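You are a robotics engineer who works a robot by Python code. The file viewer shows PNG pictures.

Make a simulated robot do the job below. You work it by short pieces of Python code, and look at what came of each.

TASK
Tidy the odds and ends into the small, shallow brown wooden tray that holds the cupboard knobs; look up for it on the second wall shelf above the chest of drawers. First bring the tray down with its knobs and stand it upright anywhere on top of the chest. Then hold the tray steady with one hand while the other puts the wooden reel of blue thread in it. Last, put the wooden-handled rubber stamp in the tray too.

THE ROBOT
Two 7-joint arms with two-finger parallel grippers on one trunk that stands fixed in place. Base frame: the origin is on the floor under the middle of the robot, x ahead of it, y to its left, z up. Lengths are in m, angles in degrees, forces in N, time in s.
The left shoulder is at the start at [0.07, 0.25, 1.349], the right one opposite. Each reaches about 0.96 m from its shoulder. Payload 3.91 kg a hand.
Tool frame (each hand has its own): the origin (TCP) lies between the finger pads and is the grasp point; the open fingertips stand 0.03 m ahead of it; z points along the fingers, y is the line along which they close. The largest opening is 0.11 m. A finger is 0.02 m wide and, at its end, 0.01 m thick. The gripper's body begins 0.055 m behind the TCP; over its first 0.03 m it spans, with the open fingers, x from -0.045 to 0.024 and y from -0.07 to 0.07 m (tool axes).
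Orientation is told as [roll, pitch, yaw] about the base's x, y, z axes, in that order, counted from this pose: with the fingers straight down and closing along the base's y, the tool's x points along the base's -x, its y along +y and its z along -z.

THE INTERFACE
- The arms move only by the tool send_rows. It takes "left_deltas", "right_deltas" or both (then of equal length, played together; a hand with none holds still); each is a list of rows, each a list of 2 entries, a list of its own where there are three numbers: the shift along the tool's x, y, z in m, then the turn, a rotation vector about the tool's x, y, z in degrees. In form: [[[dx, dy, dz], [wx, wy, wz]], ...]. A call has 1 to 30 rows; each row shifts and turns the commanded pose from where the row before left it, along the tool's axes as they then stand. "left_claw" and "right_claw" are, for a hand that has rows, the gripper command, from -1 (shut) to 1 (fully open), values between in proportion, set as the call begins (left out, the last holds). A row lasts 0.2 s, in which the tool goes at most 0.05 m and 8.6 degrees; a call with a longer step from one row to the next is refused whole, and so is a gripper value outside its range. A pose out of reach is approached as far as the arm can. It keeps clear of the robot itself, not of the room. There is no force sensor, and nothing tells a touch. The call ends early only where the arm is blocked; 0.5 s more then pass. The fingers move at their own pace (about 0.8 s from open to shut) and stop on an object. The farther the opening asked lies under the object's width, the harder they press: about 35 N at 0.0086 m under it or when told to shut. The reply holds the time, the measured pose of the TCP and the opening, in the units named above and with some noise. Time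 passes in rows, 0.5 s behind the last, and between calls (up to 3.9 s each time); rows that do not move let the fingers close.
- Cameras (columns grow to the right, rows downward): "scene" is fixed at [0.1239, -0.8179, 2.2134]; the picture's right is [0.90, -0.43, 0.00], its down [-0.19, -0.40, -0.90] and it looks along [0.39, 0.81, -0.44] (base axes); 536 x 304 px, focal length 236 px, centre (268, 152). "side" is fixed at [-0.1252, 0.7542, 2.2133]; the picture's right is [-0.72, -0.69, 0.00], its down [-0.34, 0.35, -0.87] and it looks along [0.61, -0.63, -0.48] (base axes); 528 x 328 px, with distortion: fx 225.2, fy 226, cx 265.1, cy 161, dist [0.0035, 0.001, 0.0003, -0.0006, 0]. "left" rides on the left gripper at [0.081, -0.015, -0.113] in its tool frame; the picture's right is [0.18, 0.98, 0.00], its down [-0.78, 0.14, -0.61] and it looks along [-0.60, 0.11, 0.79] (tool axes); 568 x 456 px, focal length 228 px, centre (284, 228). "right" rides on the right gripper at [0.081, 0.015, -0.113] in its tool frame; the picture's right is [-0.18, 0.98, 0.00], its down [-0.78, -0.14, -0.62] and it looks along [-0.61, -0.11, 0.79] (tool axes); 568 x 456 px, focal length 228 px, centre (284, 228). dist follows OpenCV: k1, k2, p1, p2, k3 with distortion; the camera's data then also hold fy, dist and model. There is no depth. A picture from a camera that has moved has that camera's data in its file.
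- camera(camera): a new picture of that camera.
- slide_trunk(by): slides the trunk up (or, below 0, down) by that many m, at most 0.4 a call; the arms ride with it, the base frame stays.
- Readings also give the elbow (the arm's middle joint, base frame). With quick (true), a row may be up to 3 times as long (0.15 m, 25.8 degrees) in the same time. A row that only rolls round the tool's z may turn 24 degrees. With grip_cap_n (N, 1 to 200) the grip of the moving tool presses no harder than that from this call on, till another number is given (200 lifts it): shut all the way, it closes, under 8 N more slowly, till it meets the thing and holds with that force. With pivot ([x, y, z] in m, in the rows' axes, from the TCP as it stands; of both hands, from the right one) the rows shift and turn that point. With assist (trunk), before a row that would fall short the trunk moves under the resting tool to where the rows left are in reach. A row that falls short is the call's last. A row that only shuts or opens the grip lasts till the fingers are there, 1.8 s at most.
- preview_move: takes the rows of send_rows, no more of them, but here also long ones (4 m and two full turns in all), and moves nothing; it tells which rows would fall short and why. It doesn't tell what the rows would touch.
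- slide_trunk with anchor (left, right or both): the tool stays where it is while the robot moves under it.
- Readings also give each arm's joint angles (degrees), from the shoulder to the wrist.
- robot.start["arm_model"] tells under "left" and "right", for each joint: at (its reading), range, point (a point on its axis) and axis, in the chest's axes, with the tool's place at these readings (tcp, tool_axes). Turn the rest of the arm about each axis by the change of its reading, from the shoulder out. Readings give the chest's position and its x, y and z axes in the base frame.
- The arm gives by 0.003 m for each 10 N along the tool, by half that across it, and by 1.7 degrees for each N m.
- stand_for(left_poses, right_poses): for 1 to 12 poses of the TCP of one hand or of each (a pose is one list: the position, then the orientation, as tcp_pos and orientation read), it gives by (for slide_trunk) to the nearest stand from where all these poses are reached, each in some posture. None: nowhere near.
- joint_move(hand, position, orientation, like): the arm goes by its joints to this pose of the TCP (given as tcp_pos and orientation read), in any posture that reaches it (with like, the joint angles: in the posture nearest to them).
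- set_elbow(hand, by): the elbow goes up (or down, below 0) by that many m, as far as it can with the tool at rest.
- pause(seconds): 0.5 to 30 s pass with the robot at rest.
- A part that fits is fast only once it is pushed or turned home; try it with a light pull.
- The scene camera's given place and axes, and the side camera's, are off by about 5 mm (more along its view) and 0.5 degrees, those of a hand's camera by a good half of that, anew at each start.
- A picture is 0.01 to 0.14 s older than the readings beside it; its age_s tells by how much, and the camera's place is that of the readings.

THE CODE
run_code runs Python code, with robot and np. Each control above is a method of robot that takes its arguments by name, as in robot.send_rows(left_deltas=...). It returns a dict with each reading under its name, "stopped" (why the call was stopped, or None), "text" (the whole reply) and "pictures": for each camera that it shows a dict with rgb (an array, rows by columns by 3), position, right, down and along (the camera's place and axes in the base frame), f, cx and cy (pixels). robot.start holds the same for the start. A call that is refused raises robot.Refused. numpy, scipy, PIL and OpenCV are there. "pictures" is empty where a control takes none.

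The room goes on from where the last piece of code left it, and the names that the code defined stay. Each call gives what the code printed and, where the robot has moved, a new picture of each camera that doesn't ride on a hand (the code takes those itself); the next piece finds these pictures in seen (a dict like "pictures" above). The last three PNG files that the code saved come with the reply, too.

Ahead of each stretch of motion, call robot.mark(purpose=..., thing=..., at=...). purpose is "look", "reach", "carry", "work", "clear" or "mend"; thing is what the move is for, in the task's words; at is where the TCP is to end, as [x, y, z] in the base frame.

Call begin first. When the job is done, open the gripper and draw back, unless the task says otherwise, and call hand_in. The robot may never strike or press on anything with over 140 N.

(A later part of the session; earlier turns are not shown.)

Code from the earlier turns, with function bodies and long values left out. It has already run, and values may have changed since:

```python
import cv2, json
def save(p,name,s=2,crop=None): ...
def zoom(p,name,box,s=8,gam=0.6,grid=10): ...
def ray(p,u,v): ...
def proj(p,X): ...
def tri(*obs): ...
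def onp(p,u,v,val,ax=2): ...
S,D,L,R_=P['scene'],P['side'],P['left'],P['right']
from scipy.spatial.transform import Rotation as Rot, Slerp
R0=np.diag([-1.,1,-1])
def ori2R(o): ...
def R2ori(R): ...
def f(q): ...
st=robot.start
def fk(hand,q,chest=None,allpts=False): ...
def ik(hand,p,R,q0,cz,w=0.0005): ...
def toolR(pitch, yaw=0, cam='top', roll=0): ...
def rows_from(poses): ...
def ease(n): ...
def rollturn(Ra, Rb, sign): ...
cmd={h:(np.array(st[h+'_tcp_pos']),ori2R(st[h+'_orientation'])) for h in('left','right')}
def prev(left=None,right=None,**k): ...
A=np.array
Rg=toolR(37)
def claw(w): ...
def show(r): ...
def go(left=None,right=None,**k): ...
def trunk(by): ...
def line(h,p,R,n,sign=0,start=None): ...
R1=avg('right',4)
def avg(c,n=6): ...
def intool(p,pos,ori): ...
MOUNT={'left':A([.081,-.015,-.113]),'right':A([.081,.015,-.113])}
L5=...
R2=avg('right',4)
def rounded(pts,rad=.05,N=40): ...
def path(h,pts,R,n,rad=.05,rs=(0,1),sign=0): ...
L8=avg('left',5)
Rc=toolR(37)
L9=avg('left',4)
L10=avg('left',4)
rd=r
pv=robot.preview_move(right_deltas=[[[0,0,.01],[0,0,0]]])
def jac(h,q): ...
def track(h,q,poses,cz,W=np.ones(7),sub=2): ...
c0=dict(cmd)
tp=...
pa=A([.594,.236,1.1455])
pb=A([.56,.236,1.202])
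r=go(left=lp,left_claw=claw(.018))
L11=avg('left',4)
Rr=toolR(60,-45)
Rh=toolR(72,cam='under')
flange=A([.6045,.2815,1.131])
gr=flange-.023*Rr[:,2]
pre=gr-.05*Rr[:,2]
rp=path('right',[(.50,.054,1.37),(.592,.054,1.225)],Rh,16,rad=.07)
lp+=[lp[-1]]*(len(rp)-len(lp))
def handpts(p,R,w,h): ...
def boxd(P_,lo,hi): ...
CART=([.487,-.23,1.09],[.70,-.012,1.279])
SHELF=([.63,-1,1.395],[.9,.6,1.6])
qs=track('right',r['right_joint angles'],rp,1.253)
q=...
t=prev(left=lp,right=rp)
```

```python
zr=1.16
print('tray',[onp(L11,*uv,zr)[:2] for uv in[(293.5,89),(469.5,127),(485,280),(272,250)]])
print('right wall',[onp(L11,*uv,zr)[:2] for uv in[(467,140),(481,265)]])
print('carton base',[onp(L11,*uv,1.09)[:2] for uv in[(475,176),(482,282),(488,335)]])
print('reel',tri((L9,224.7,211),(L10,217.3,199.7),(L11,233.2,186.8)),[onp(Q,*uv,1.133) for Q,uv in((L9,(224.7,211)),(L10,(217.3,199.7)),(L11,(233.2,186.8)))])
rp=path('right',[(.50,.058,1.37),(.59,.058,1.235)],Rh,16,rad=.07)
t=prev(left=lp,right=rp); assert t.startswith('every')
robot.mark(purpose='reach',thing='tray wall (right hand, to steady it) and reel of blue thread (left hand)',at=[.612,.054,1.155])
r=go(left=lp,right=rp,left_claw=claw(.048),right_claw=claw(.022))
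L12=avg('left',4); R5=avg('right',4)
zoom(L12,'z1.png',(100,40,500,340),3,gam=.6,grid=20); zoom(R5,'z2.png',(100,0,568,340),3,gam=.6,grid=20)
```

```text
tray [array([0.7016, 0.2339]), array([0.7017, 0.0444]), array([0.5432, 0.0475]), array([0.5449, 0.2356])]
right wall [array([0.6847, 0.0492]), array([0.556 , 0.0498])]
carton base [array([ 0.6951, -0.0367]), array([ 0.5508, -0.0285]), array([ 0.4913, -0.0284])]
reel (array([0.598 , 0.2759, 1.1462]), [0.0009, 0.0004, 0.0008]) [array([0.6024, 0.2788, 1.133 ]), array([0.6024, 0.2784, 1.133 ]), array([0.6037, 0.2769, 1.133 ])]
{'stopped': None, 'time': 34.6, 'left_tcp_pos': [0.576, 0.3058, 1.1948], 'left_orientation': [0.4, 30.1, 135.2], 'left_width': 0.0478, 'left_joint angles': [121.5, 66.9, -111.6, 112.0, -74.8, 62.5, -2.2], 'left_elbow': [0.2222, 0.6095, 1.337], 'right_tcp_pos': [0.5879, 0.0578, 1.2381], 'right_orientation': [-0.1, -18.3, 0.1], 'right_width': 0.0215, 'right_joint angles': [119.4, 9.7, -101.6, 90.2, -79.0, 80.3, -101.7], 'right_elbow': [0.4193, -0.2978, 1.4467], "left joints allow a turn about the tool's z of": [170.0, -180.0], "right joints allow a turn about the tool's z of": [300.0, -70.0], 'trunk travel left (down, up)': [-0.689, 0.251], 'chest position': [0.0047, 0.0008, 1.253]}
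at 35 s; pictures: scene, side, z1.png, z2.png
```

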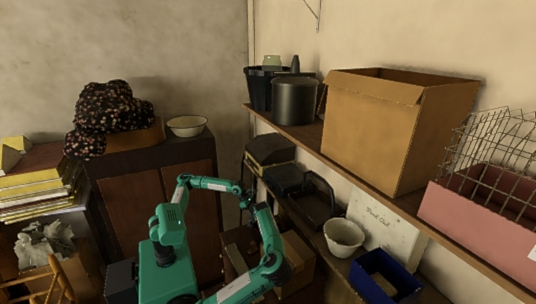

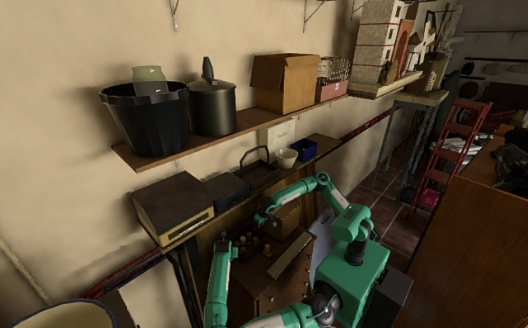

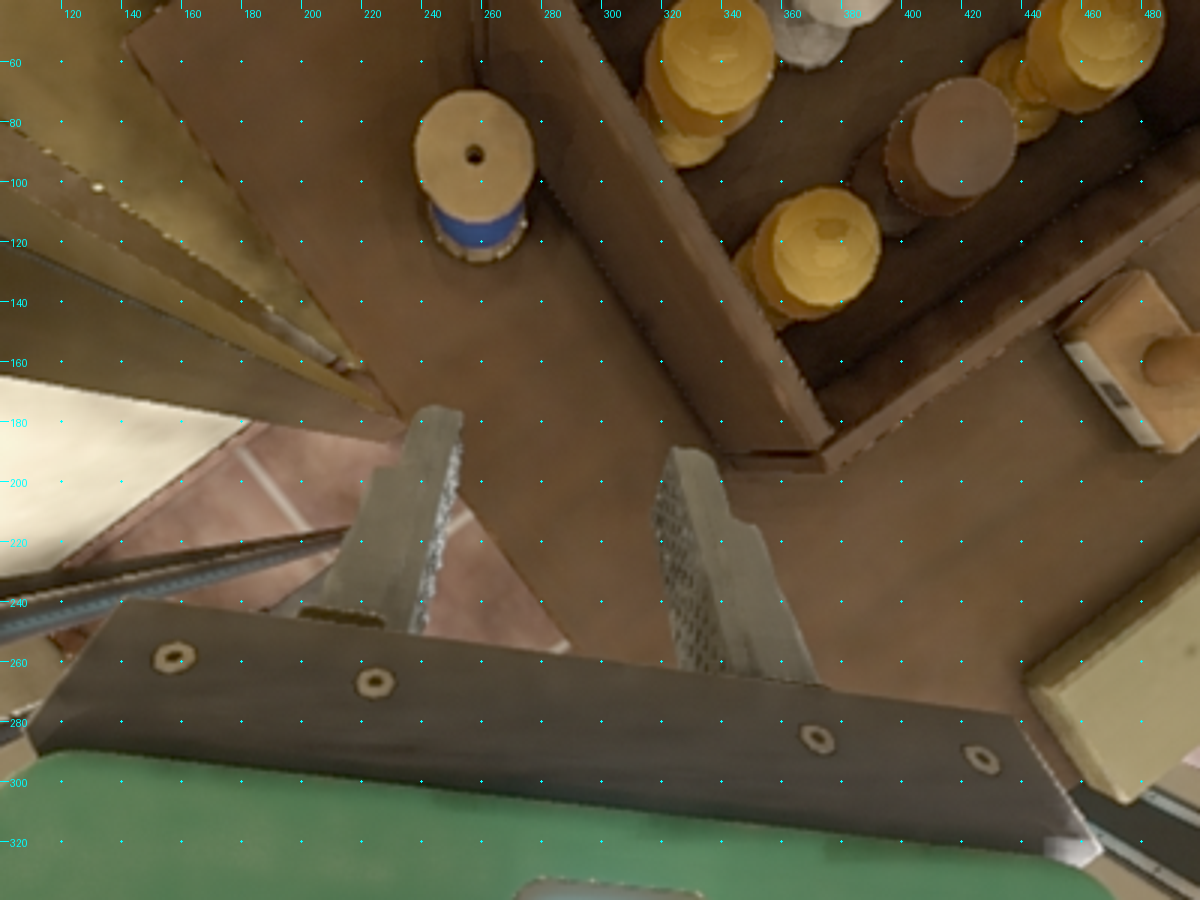

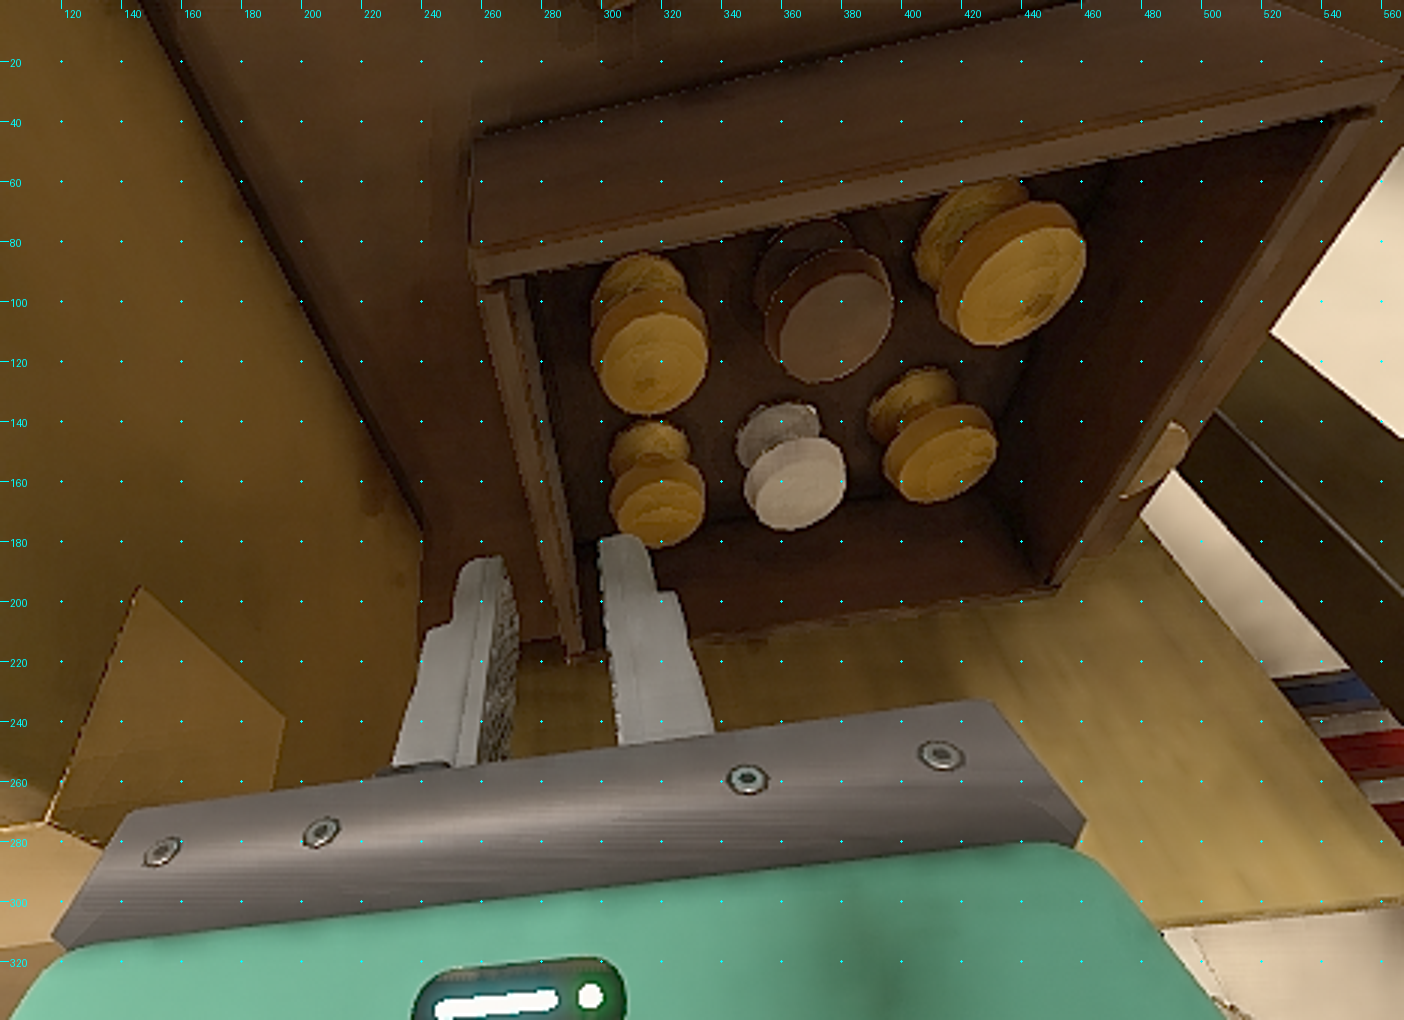

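```python
def camtcp(p,h,rr): return p['position']-ori2R(rr[h+'_orientation'])@MOUNT[h]
def toolcam(p,h,rr):
    return intool(p,camtcp(p,h,rr),rr[h+'_orientation'])
Rt5=toolcam(R5,'right',r); Lt12=toolcam(L12,'left',r)
print('right camtcp',camtcp(R5,'right',r),'cmd',cmd['right'][0]); print('right tips',onp(Rt5,267,185.5,.01,0),onp(Rt5,299.3,179,.01,0))
print('rail',onp(Rt5,142,270,.024,0),onp(Rt5,429,233.5,.024,0))
print('left camtcp',camtcp(L12,'left',r),'cmd',cmd['left'][0]); print('left tips',onp(Lt12,253.5,177,.01,0),onp(Lt12,323.5,188.5,.01,0))
print('left rail',onp(Lt12,141,239,.024,0),onp(Lt12,436,277.5,.024,0))
print('R wall outer',[onp(R5,*uv,1.16) for uv in[(259.5,98),(275,162),(288.5,218)]])
print('R wall inner',[onp(R5,*uv,1.16) for uv in[(269,96),(282,160),(293.5,217)]])
print('R tray corners',onp(R5,256.5,85.5,1.16),onp(R5,258.5,45,1.09),onp(R5,567,21.5,1.16),onp(R5,452,197,1.16))
print('carton base',onp(R5,150,0,1.09),onp(R5,241,177,1.09))
print('reel',tri((L12,257.7,90.7),(L11,233.2,186.8),(L10,217.3,199.7),(L9,224.7,211)),onp(L12,257.7,90.7,1.133),tri((L12,257.7,90.7),(R_,499.2,73),(R1,567,63)))
print('reel dia',np.linalg.norm(onp(L12,237.7,90,1.133)-onp(L12,277.7,92,1.133)))
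zoom(L12,'z1.png',(220,60,340,210),7,gam=.6,grid=10); zoom(R5,'z2.png',(230,70,350,240),6,gam=.55,grid=10)
```

```text
right camtcp [0.58920269 0.05709896 1.23747333] cmd [0.59  0.058 1.235]
right tips [ 0.01   -0.0095  0.0301] [0.01   0.0133 0.032 ]
rail [ 0.024  -0.0515 -0.0529] [ 0.024   0.055  -0.0531]
left camtcp [0.57762373 0.30468162 1.1934085 ] cmd [0.5786906  0.3073094  1.19421985]
left tips [ 0.01   -0.0228  0.0311] [0.01   0.0268 0.0312]
left rail [ 0.024  -0.0526 -0.0558] [ 0.024   0.0546 -0.0561]
R wall outer [array([0.5528, 0.0514, 1.16  ]), array([0.608, 0.051, 1.16 ]), array([0.6923, 0.0503, 1.16  ])]
R wall inner [array([0.5527, 0.0579, 1.16  ]), array([0.6071, 0.0574, 1.16  ]), array([0.6917, 0.0564, 1.16  ])]
R tray corners [0.5448 0.0514 1.16  ] [0.5451 0.0521 1.09  ] [0.5454 0.2312 1.16  ] [0.6966 0.2332 1.16  ]
carton base [ 0.5058 -0.0169  1.09  ] [ 0.6807 -0.0077  1.09  ]
reel (array([0.6077, 0.2729, 1.1639]), [0.0455, 0.0158, 0.0156, 0.0142]) [0.6662 0.259  1.133 ] (array([0.6206, 0.2677, 1.1478]), [0.0384, 0.018, 0.0207])
reel dia 0.032041223447303036
at 35 s; pictures: z1.png, z2.png
```

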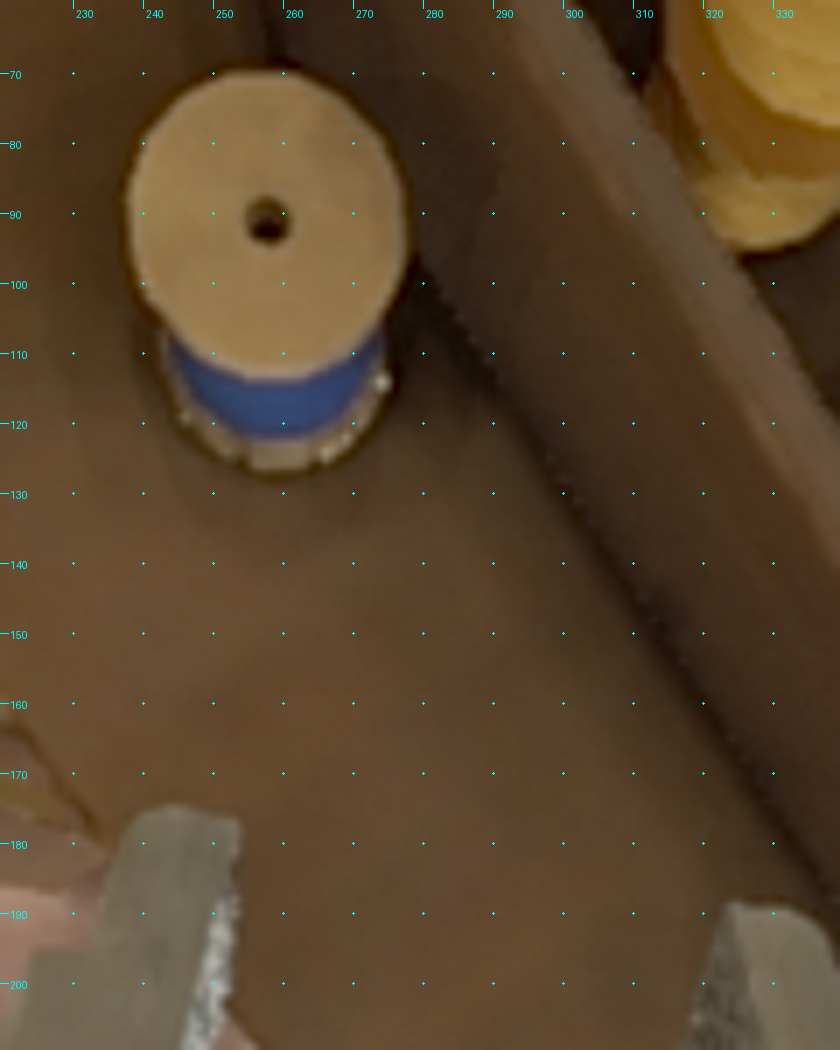

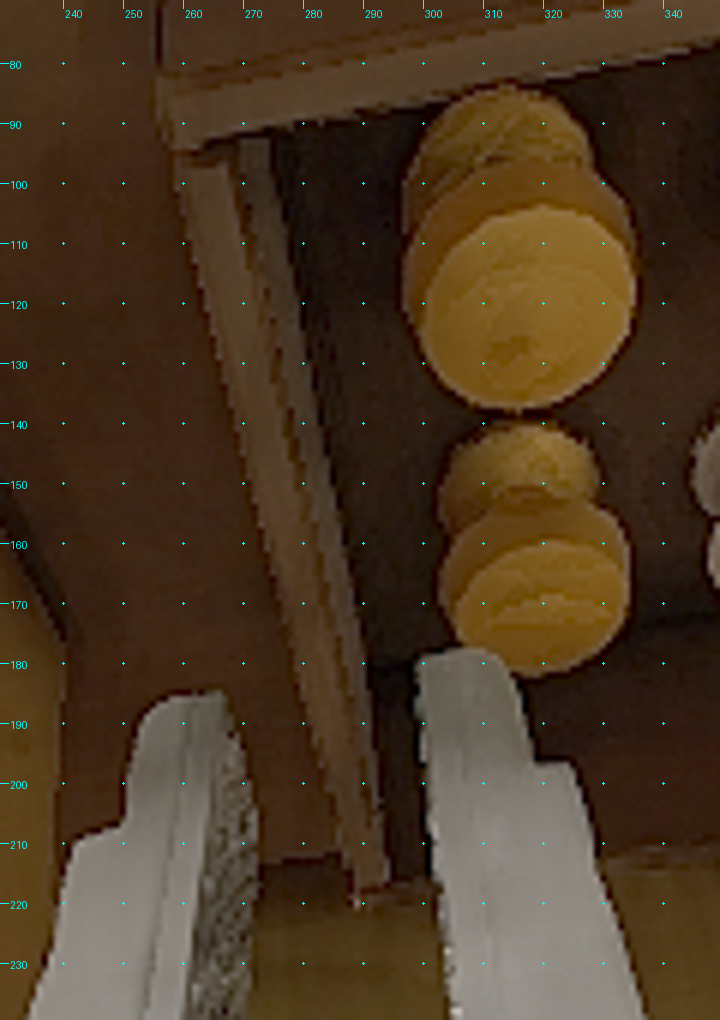

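```python
print('old reel would be at',proj(L12,[.603,.278,1.133]))
print('tray FL top',onp(L12,375,197,1.16),'bottom',onp(L12,341,196,1.09),'wall base',onp(L12,281,100,1.09),onp(L12,330,181,1.09),'BL base',onp(L12,259,66,1.09))
print('chest BL',onp(L12,141,54,1.09),'edge',onp(L12,289,255,1.09))
print('stamp corners',[onp(L12,*uv,1.106) for uv in[(457,152),(473,130),(487,190)]])
D3=avg('side',6); S3=avg('scene',6); L12=avg('left',6); R5=avg('right',6)
print('new reel in side',proj(D3,[.666,.259,1.133]),'in right',proj(R5,[.666,.259,1.133]))
zoom(D3,'z1.png',(195,200,300,300),10); zoom(L12,'z2.png',(0,0,568,456),2,gam=.7,grid=20); zoom(R5,'z3.png',(440,110,540,200),9,gam=.6,grid=10)
```

```text
old reel would be at [[284.6019862  170.14612266]]
tray FL top [0.5446 0.2361 1.16  ] bottom [0.5463 0.238  1.09  ] wall base [0.6612 0.2348 1.09  ] [0.5666 0.2389 1.09  ] BL base [0.6979 0.2344 1.09  ]
chest BL [0.7653 0.3187 1.09  ] edge [0.5276 0.3214 1.09  ]
stamp corners [array([0.5144, 0.1176, 1.106 ]), array([0.5233, 0.0924, 1.106 ]), array([0.4599, 0.1084, 1.106 ])]
new reel in side [[225.94778758 247.41457366]] in right [[479.01427246 154.94798451]]
at 35 s; pictures: z1.png, z2.png, z3.png
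```

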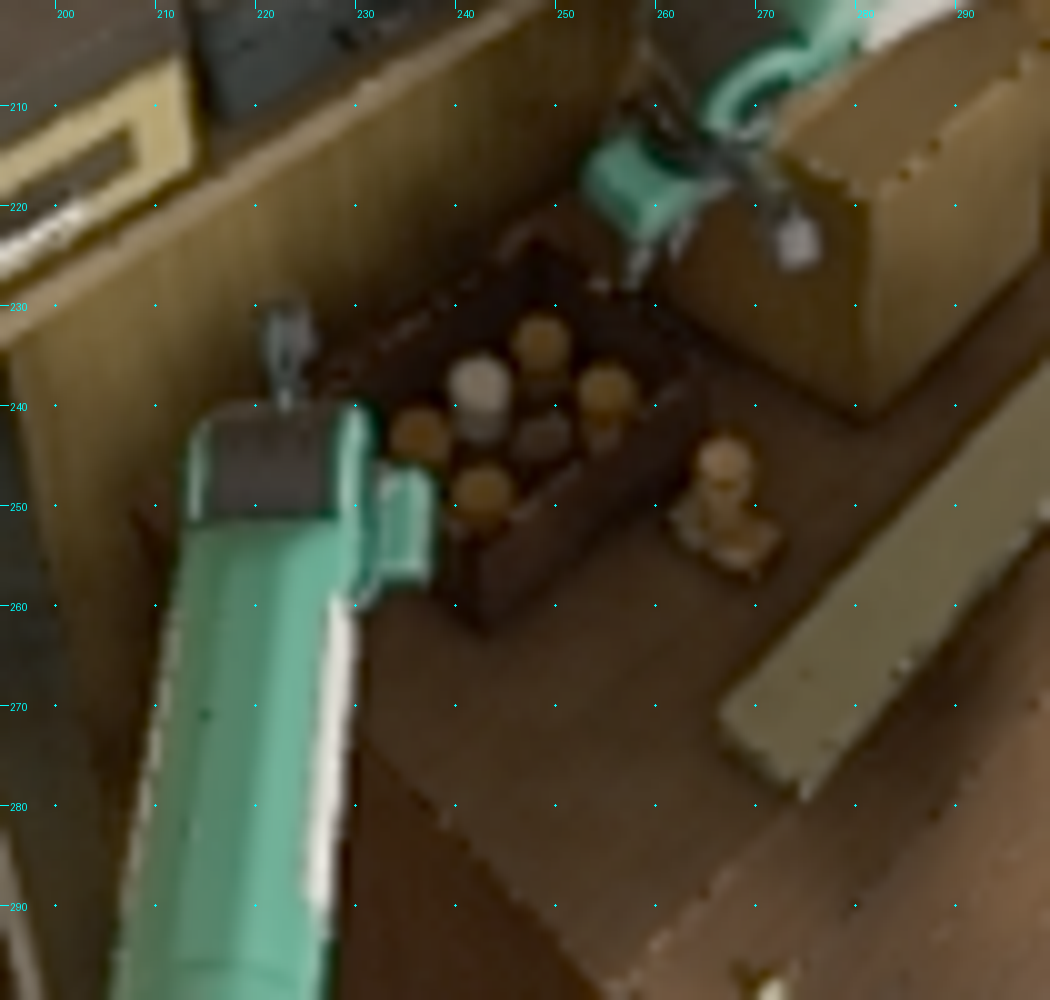

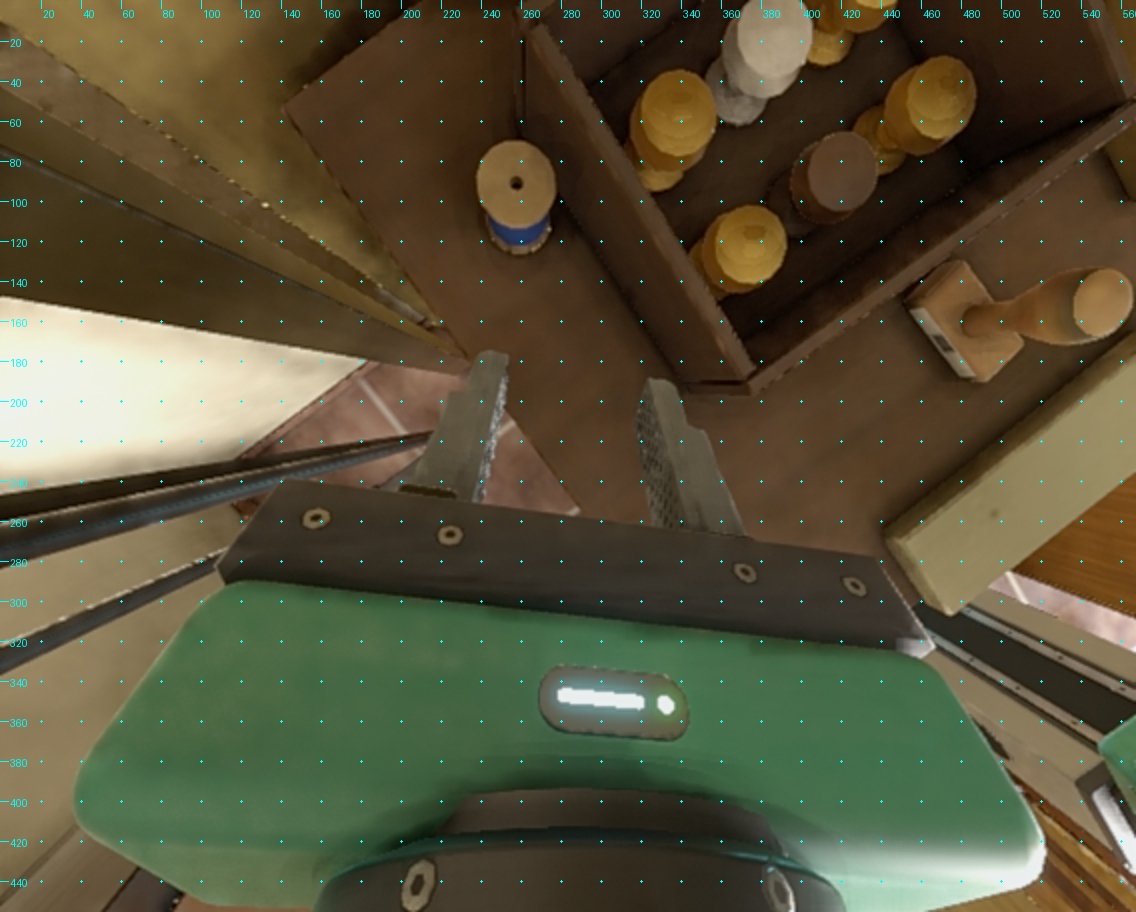

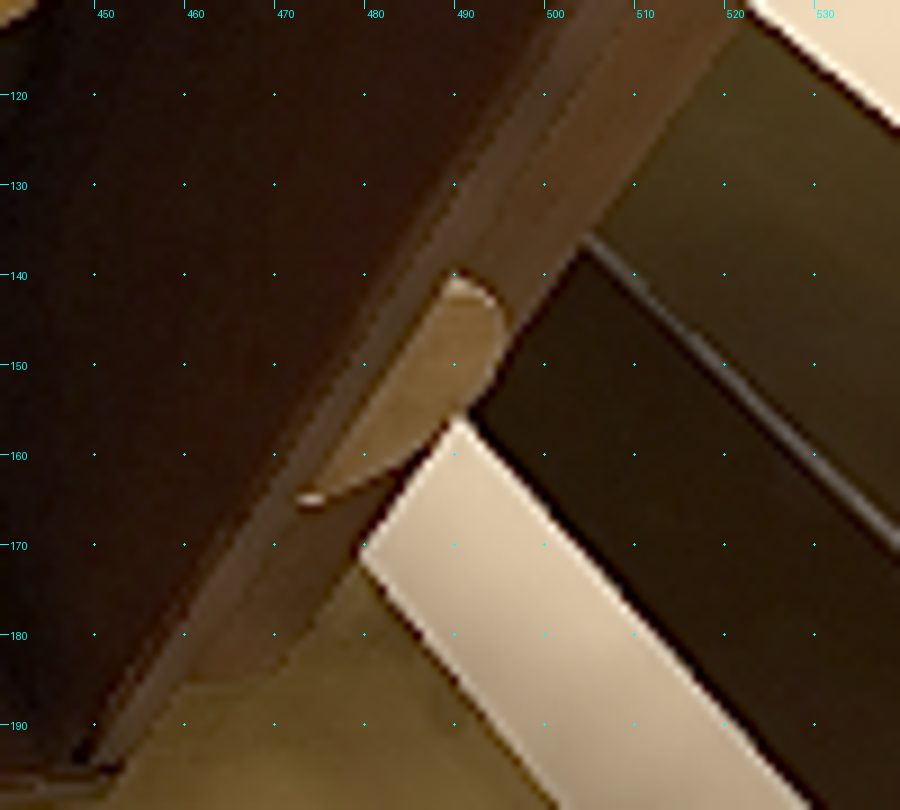

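```python
# shelf underside and the leaning rods
def plane(p,a,b):
    o,d1=ray(p,*a);_,d2=ray(p,*b);n=np.cross(d1,d2);return o,n/np.linalg.norm(n)
def line3(*obs):
    pl=[plane(*o) for o in obs]; return pl
def at(pl,ax,val):
    M=[n for o,n in pl]; b=[n@o for o,n in pl]; idx=[i for i in range(3) if i!=ax]
    M=A(M); s=np.linalg.lstsq(M[:,idx],A(b)-M[:,ax]*val,rcond=None)[0]; X=np.zeros(3);X[ax]=val;X[idx]=s;return X.round(3)
rod1=line3((L8,(95,112),(205,245)),(L9,(0,125),(165,238)),(L,(325,100),(366,197)))
print('rod1',[at(rod1,2,z) for z in(.9,1.1,1.3)])
zoom(L8,'z1.png',(0,30,300,150),4,gam=.7,grid=10)
top=line3((L8,(100,71),(280,113.5)),(R_,(566,152.5),(0,244)),(L,(427,223),(100,176))); 
print('shelf edge approx',at(top,1,.3))
R2b=R2; zoom(R2,'z2.png',(300,90,568,190),5,gam=.7,grid=10)
Rr=toolR(50,-80); F=A([.666,.259,1.131]); off=cmd['left'][0]-camtcp(L12,'left',r)-.002*cmd['left'][1][:,1]
print('off',off)
pre=F-.058*Rr[:,2]+off
lp=line('left',pre,Rr,9)
qs=track('left',r['left_joint angles'],lp,1.253)
TRAY=([.544,.05,1.09],[.70,.238,1.16])
for (p,R),q in zip(lp,qs):
    pts=fk('left',q,[.004,0,1.253],True)[2]; fa=np.linspace(pts[3],pts[5],20); hp=handpts(p,R,.048,'left')
    print(p.round(3),q.round(0),pts[3].round(2),pts[5].round(3),'shelf',round(boxd(hp,*SHELF),3),round(boxd(fa,*SHELF)-.045,3),'tray',round(boxd(hp,*TRAY),3))
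print(prev(left=lp))
```

```text
rod1 [array([0.691, 0.556, 0.9  ]), array([0.691, 0.542, 1.1  ]), array([0.691, 0.529, 1.3  ])]
shelf edge approx [0.593 0.3   1.481]
off [0.00248109 0.00404199 0.00081135]
[0.583 0.307 1.193] [ 120.   66. -112.  109.  -73.   62.   -6.] [0.23 0.61 1.34] [0.518 0.377 1.357] shelf 0.022 0.073 tray 0.031
[0.594 0.306 1.191] [ 118.   65. -111.  106.  -70.   62.  -14.] [0.24 0.6  1.34] [0.534 0.384 1.354] shelf 0.023 0.059 tray 0.03
[0.604 0.305 1.189] [ 116.   64. -110.  103.  -66.   62.  -21.] [0.25 0.6  1.33] [0.551 0.39  1.35 ] shelf 0.025 0.046 tray 0.029
[0.615 0.304 1.186] [ 114.   62. -109.  100.  -62.   62.  -28.] [0.26 0.6  1.33] [0.567 0.396 1.345] shelf 0.028 0.035 tray 0.029
[0.626 0.303 1.184] [ 112.   61. -107.   96.  -59.   63.  -36.] [0.27 0.59 1.33] [0.584 0.402 1.341] shelf 0.029 0.026 tray 0.028
[0.636 0.302 1.182] [ 110.   60. -106.   93.  -55.   64.  -43.] [0.28 0.59 1.32] [0.6   0.408 1.336] shelf 0.031 0.021 tray 0.028
[0.647 0.301 1.18 ] [ 108.   58. -105.   89.  -52.   65.  -50.] [0.29 0.58 1.32] [0.617 0.413 1.33 ] shelf 0.033 0.021 tray 0.029
[0.657 0.3   1.177] [ 106.   57. -103.   85.  -49.   67.  -57.] [0.3  0.57 1.31] [0.634 0.418 1.324] shelf 0.036 0.026 tray 0.029
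[0.662 0.3   1.176] [ 105.   56. -103.   84.  -48.   68.  -59.] [0.3  0.57 1.31] [0.641 0.42  1.322] shelf 0.037 0.028 tray 0.029
every row is in reach
at 35 s; pictures: scene, side, z1.png, z2.png
```

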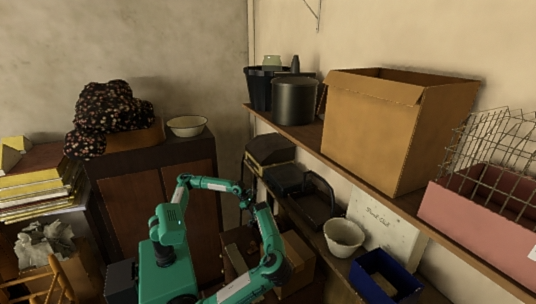

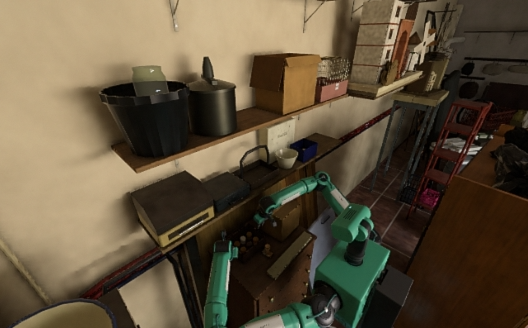

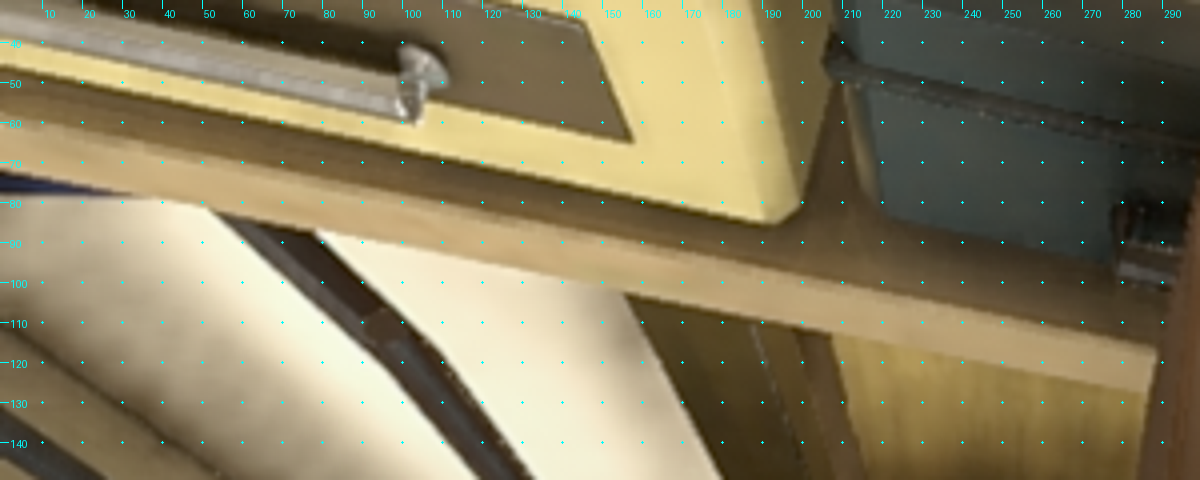

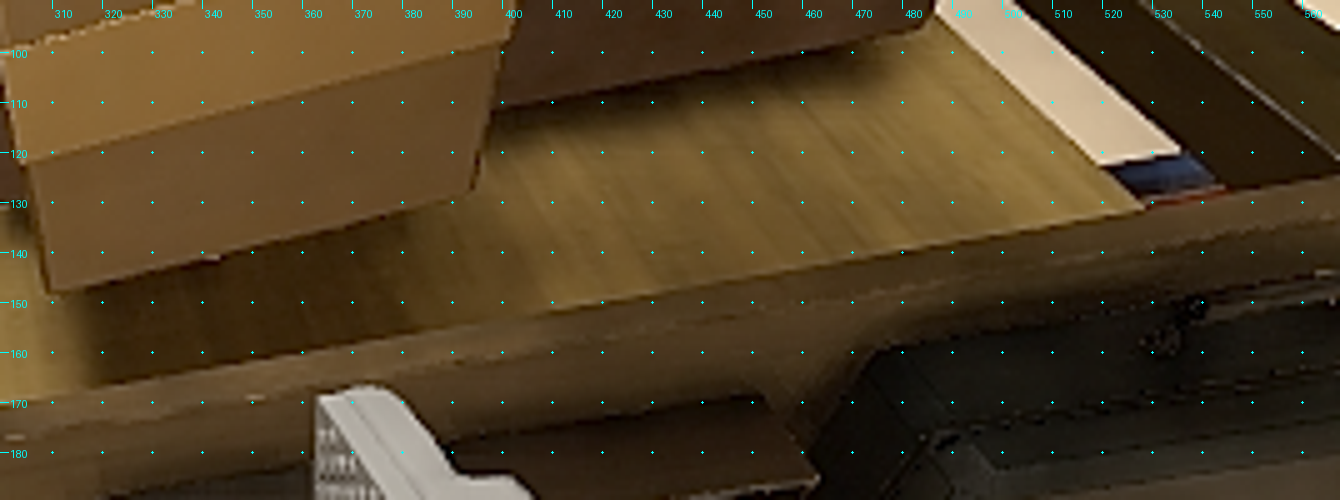

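```python
zoom(R1,'z1.png',(400,170,568,260),7,gam=.7,grid=10)
def edge_pts(p,us,v0,dv):
    out=[]
    for u in us:
        vv=np.arange(int(v0(u))-dv,int(v0(u))+dv+1); col=p['rgb'][vv,u-1:u+2].mean((1,2)); gd=np.abs(np.diff(col)); k=gd.argmax(); out.append((u,vv[k]+.5))
    return out
low=line3((L8,(50,81),(280,127.5)),(R2,(320,166),(560,125)),(R_,(566,152.5),(0,243)),(L,(427,223),(100,176)))
print('lower edge',at(low,1,.3),at(low,1,.1))
low=line3((L8,(50,81),(280,127.5)),(R2,(320,166),(560,125)),(R_,(566,152.5),(0,243)),(D,(195,234),(249,200.5)))
print('lower edge',at(low,1,.3),at(low,1,.1))
for x in (.62,.63,.64,.645): print(x,onp(L8,280,127.5,x,0),onp(L8,280,115,x,0),onp(R2,560,125,x,0),onp(R_,566,152.5,x,0),onp(R1,560,205,x,0))
```

```text
lower edge [0.638 0.3   1.406] [0.643 0.1   1.399]
lower edge [0.63  0.3   1.411] [0.632 0.1   1.408]
0.62 [0.62   0.2149 1.424 ] [0.62   0.2176 1.4438] [0.62   0.1864 1.4247] [0.62   0.1338 1.4283] [0.62   0.0937 1.4182]
0.63 [0.63   0.2144 1.4114] [0.63   0.2172 1.4323] [0.63   0.2007 1.4143] [0.63   0.1541 1.411 ] [0.63   0.1048 1.4127]
0.64 [0.64   0.2138 1.3989] [0.64   0.2168 1.4209] [0.64  0.215 1.404] [0.64   0.1743 1.3937] [0.64   0.1159 1.4072]
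0.645 [0.645  0.2136 1.3926] [0.645  0.2166 1.4151] [0.645  0.2222 1.3988] [0.645  0.1845 1.3851] [0.645  0.1215 1.4045]
at 35 s; pictures: z1.png
```

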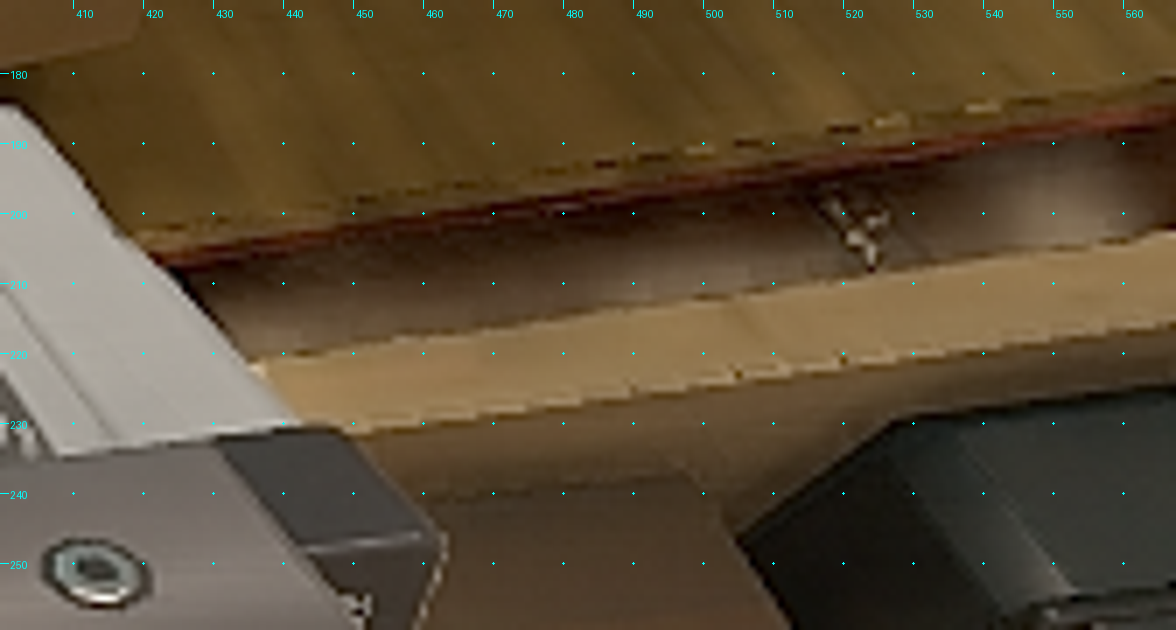

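```python
SHELF=([.63,-1,1.403],[.9,.6,1.6])
p0=cmd['right'][0]; ph=A([.612,.0532,1.156])
rp=[(p0+(ph-p0)*A([s_,min(1,s_*2),s_]),Rh) for s_ in ease(len(lp))[1:]]
robot.mark(purpose='reach',thing='tray wall (right hand, to steady it) and reel of blue thread (left hand)',at=[.612,.053,1.156])
t=prev(left=lp,right=rp); assert t.startswith('every'),t
r=go(left=lp,right=rp)
R6=avg('right',3); L13=avg('left',4)
zoom(L13,'z1.png',(100,20,500,320),3,gam=.6,grid=20); zoom(R6,'z2.png',(100,0,568,340),3,gam=.6,grid=20)
```

```text
{'stopped': None, 'time': 36.8, 'left_tcp_pos': [0.6595, 0.2975, 1.1764], 'left_orientation': [0.4, 40.1, 100.2], 'left_width': 0.0478, 'left_joint angles': [106.2, 56.6, -103.3, 85.7, -48.0, 67.5, -58.5], 'left_elbow': [0.2979, 0.5737, 1.3127], 'right_tcp_pos': [0.6106, 0.0527, 1.1588], 'right_orientation': [-0.1, -18.3, 0.1], 'right_width': 0.0215, 'right_joint angles': [113.9, 9.3, -106.6, 90.6, -84.6, 74.2, -100.4], 'right_elbow': [0.4353, -0.2955, 1.4088], "left joints allow a turn about the tool's z of": [120.0, -250.0], "right joints allow a turn about the tool's z of": [290.0, -70.0], 'trunk travel left (down, up)': [-0.689, 0.251], 'chest position': [0.0057, 0.0025, 1.2522]}
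at 37 s; pictures: scene, side, z1.png, z2.png
```

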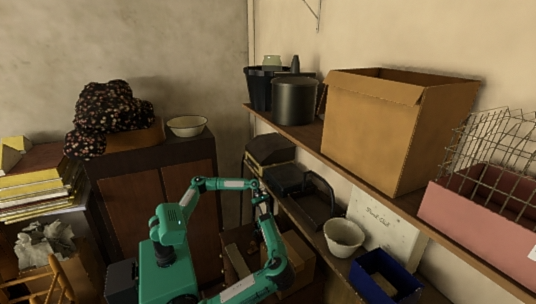

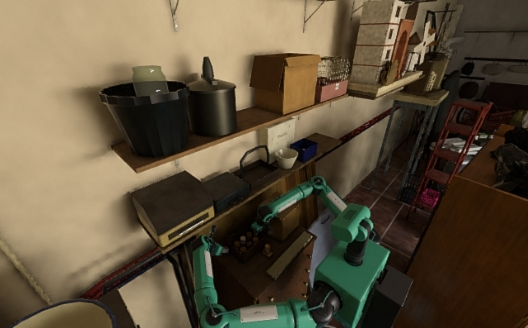

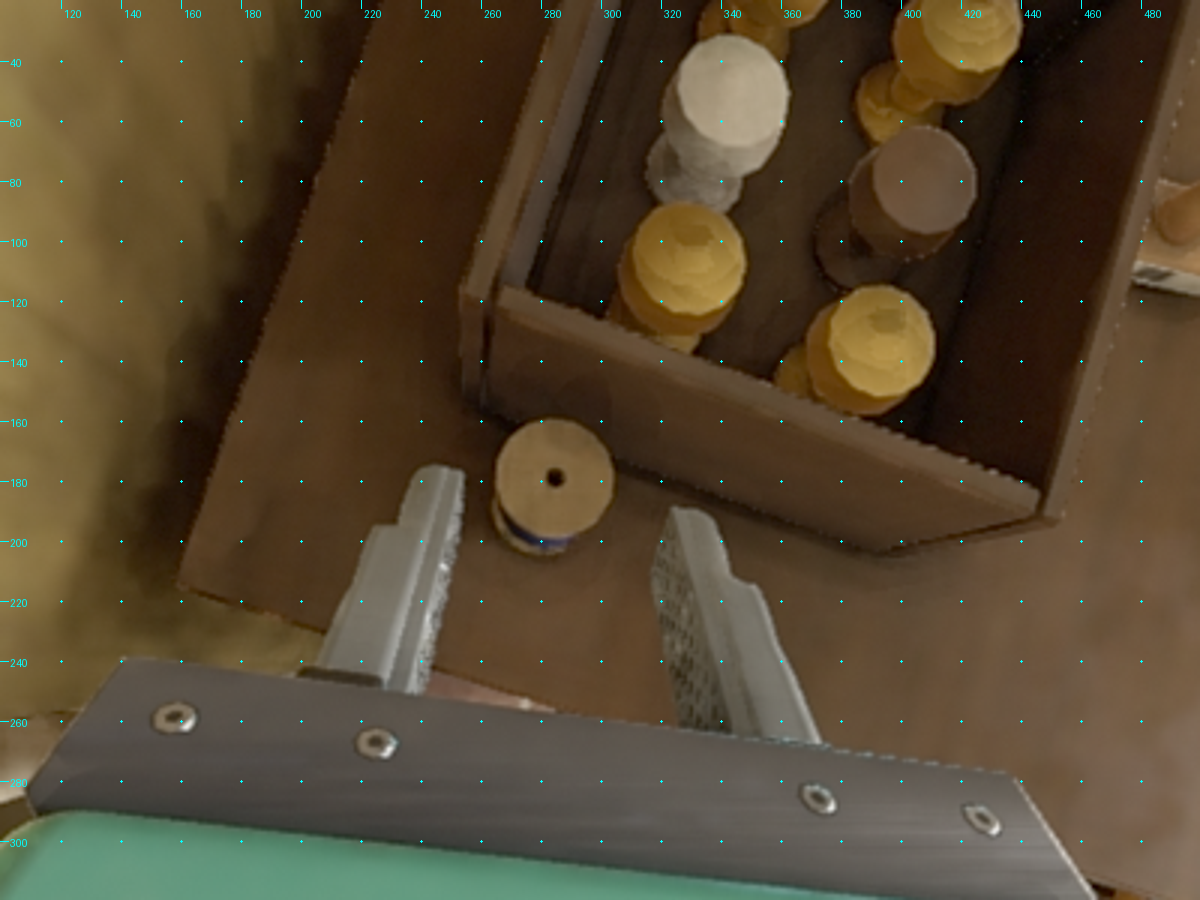

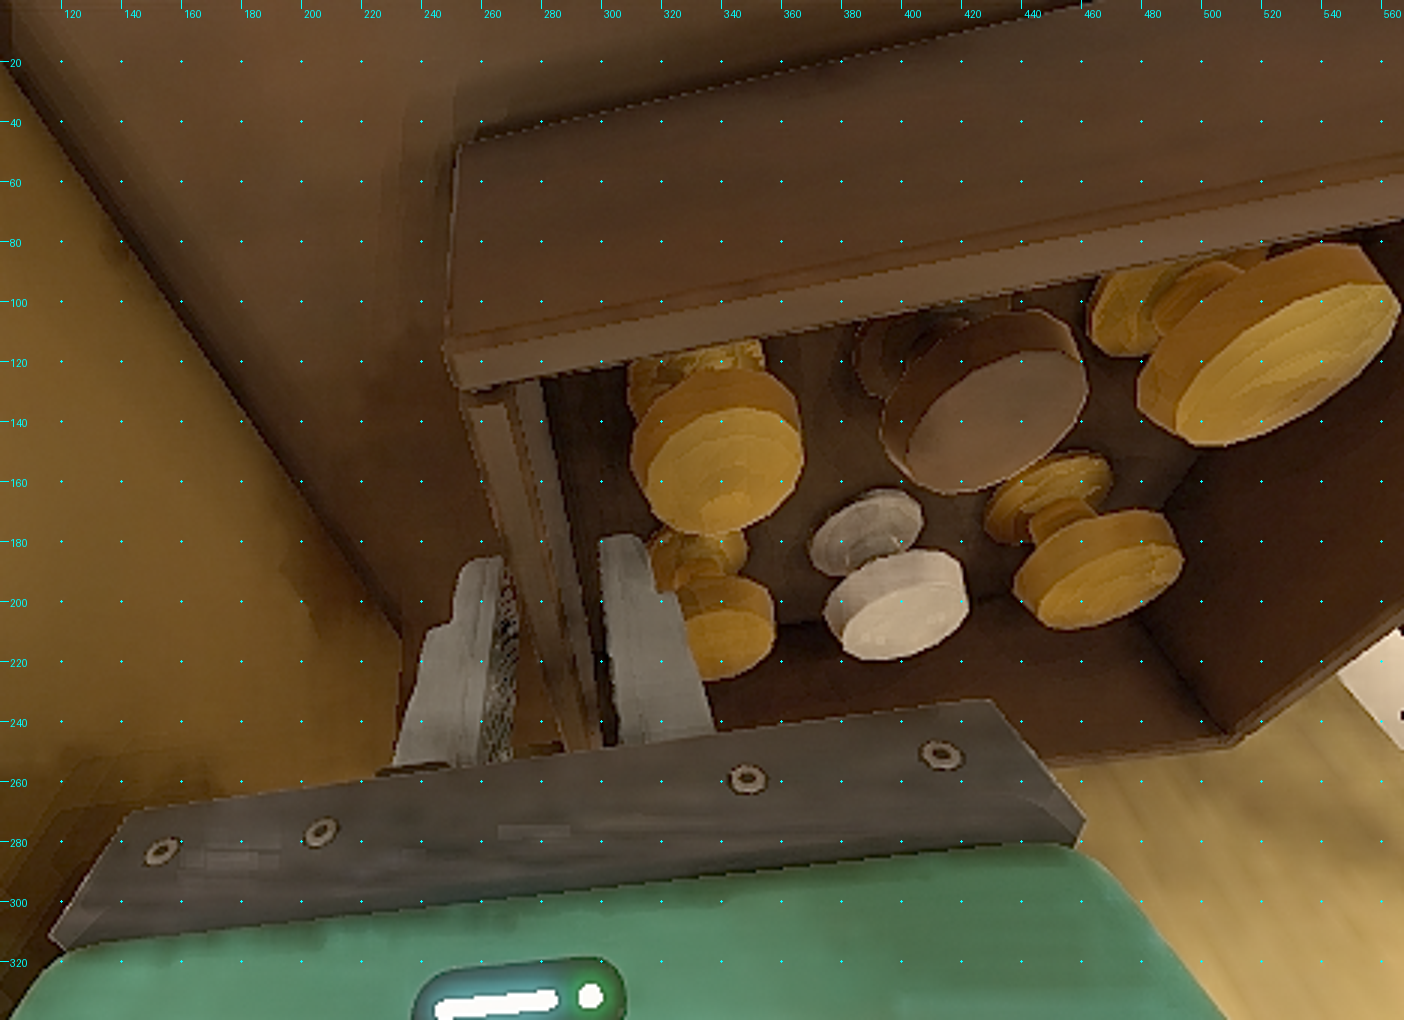

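```python
print('reel',tri((L12,257.7,90.7),(L13,284.5,178.7)),onp(L13,284.5,178.7,1.133))
for z in (1.13,1.133,1.136): print(z,np.linalg.norm(onp(L13,264.5,178,z)-onp(L13,304.3,180,z)),np.linalg.norm(onp(L12,237.7,90,z)-onp(L12,277.7,92,z)))
ct=camtcp(L13,'left',r); print('camtcp',ct,'cmd',cmd['left'][0])
print('R wall',[onp(R6,*uv,1.16) for uv in[(256,138),(267,137),(278,205),(286.5,205)]],'camtcp',camtcp(R6,'right',r))
zoom(L13,'z1.png',(280,0,460,170),7,gam=.55,grid=10); zoom(L12,'z2.png',(300,0,500,160),7,gam=.55,grid=10); zoom(L10,'z3.png',(300,125,505,290),7,gam=.55,grid=10)
```

```text
reel (array([0.6646, 0.2617, 1.1367]), [0.0017, 0.0017]) [0.6643 0.2624 1.133 ]
1.13 0.032872632994635505 0.032460745524402215
1.133 0.03233635724691318 0.032041223447303036
1.136 0.03170425838905555 0.03160063290505434
camtcp [0.65826611 0.29821601 1.17527208] cmd [0.66200719 0.29975728 1.17624193]
R wall [array([0.5507, 0.0529, 1.16  ]), array([0.5511, 0.0573, 1.16  ]), array([0.5932, 0.0537, 1.16  ]), array([0.5942, 0.0583, 1.16  ])] camtcp [0.61020269 0.05349896 1.15837333]
at 37 s; pictures: z1.png, z2.png, z3.png
```

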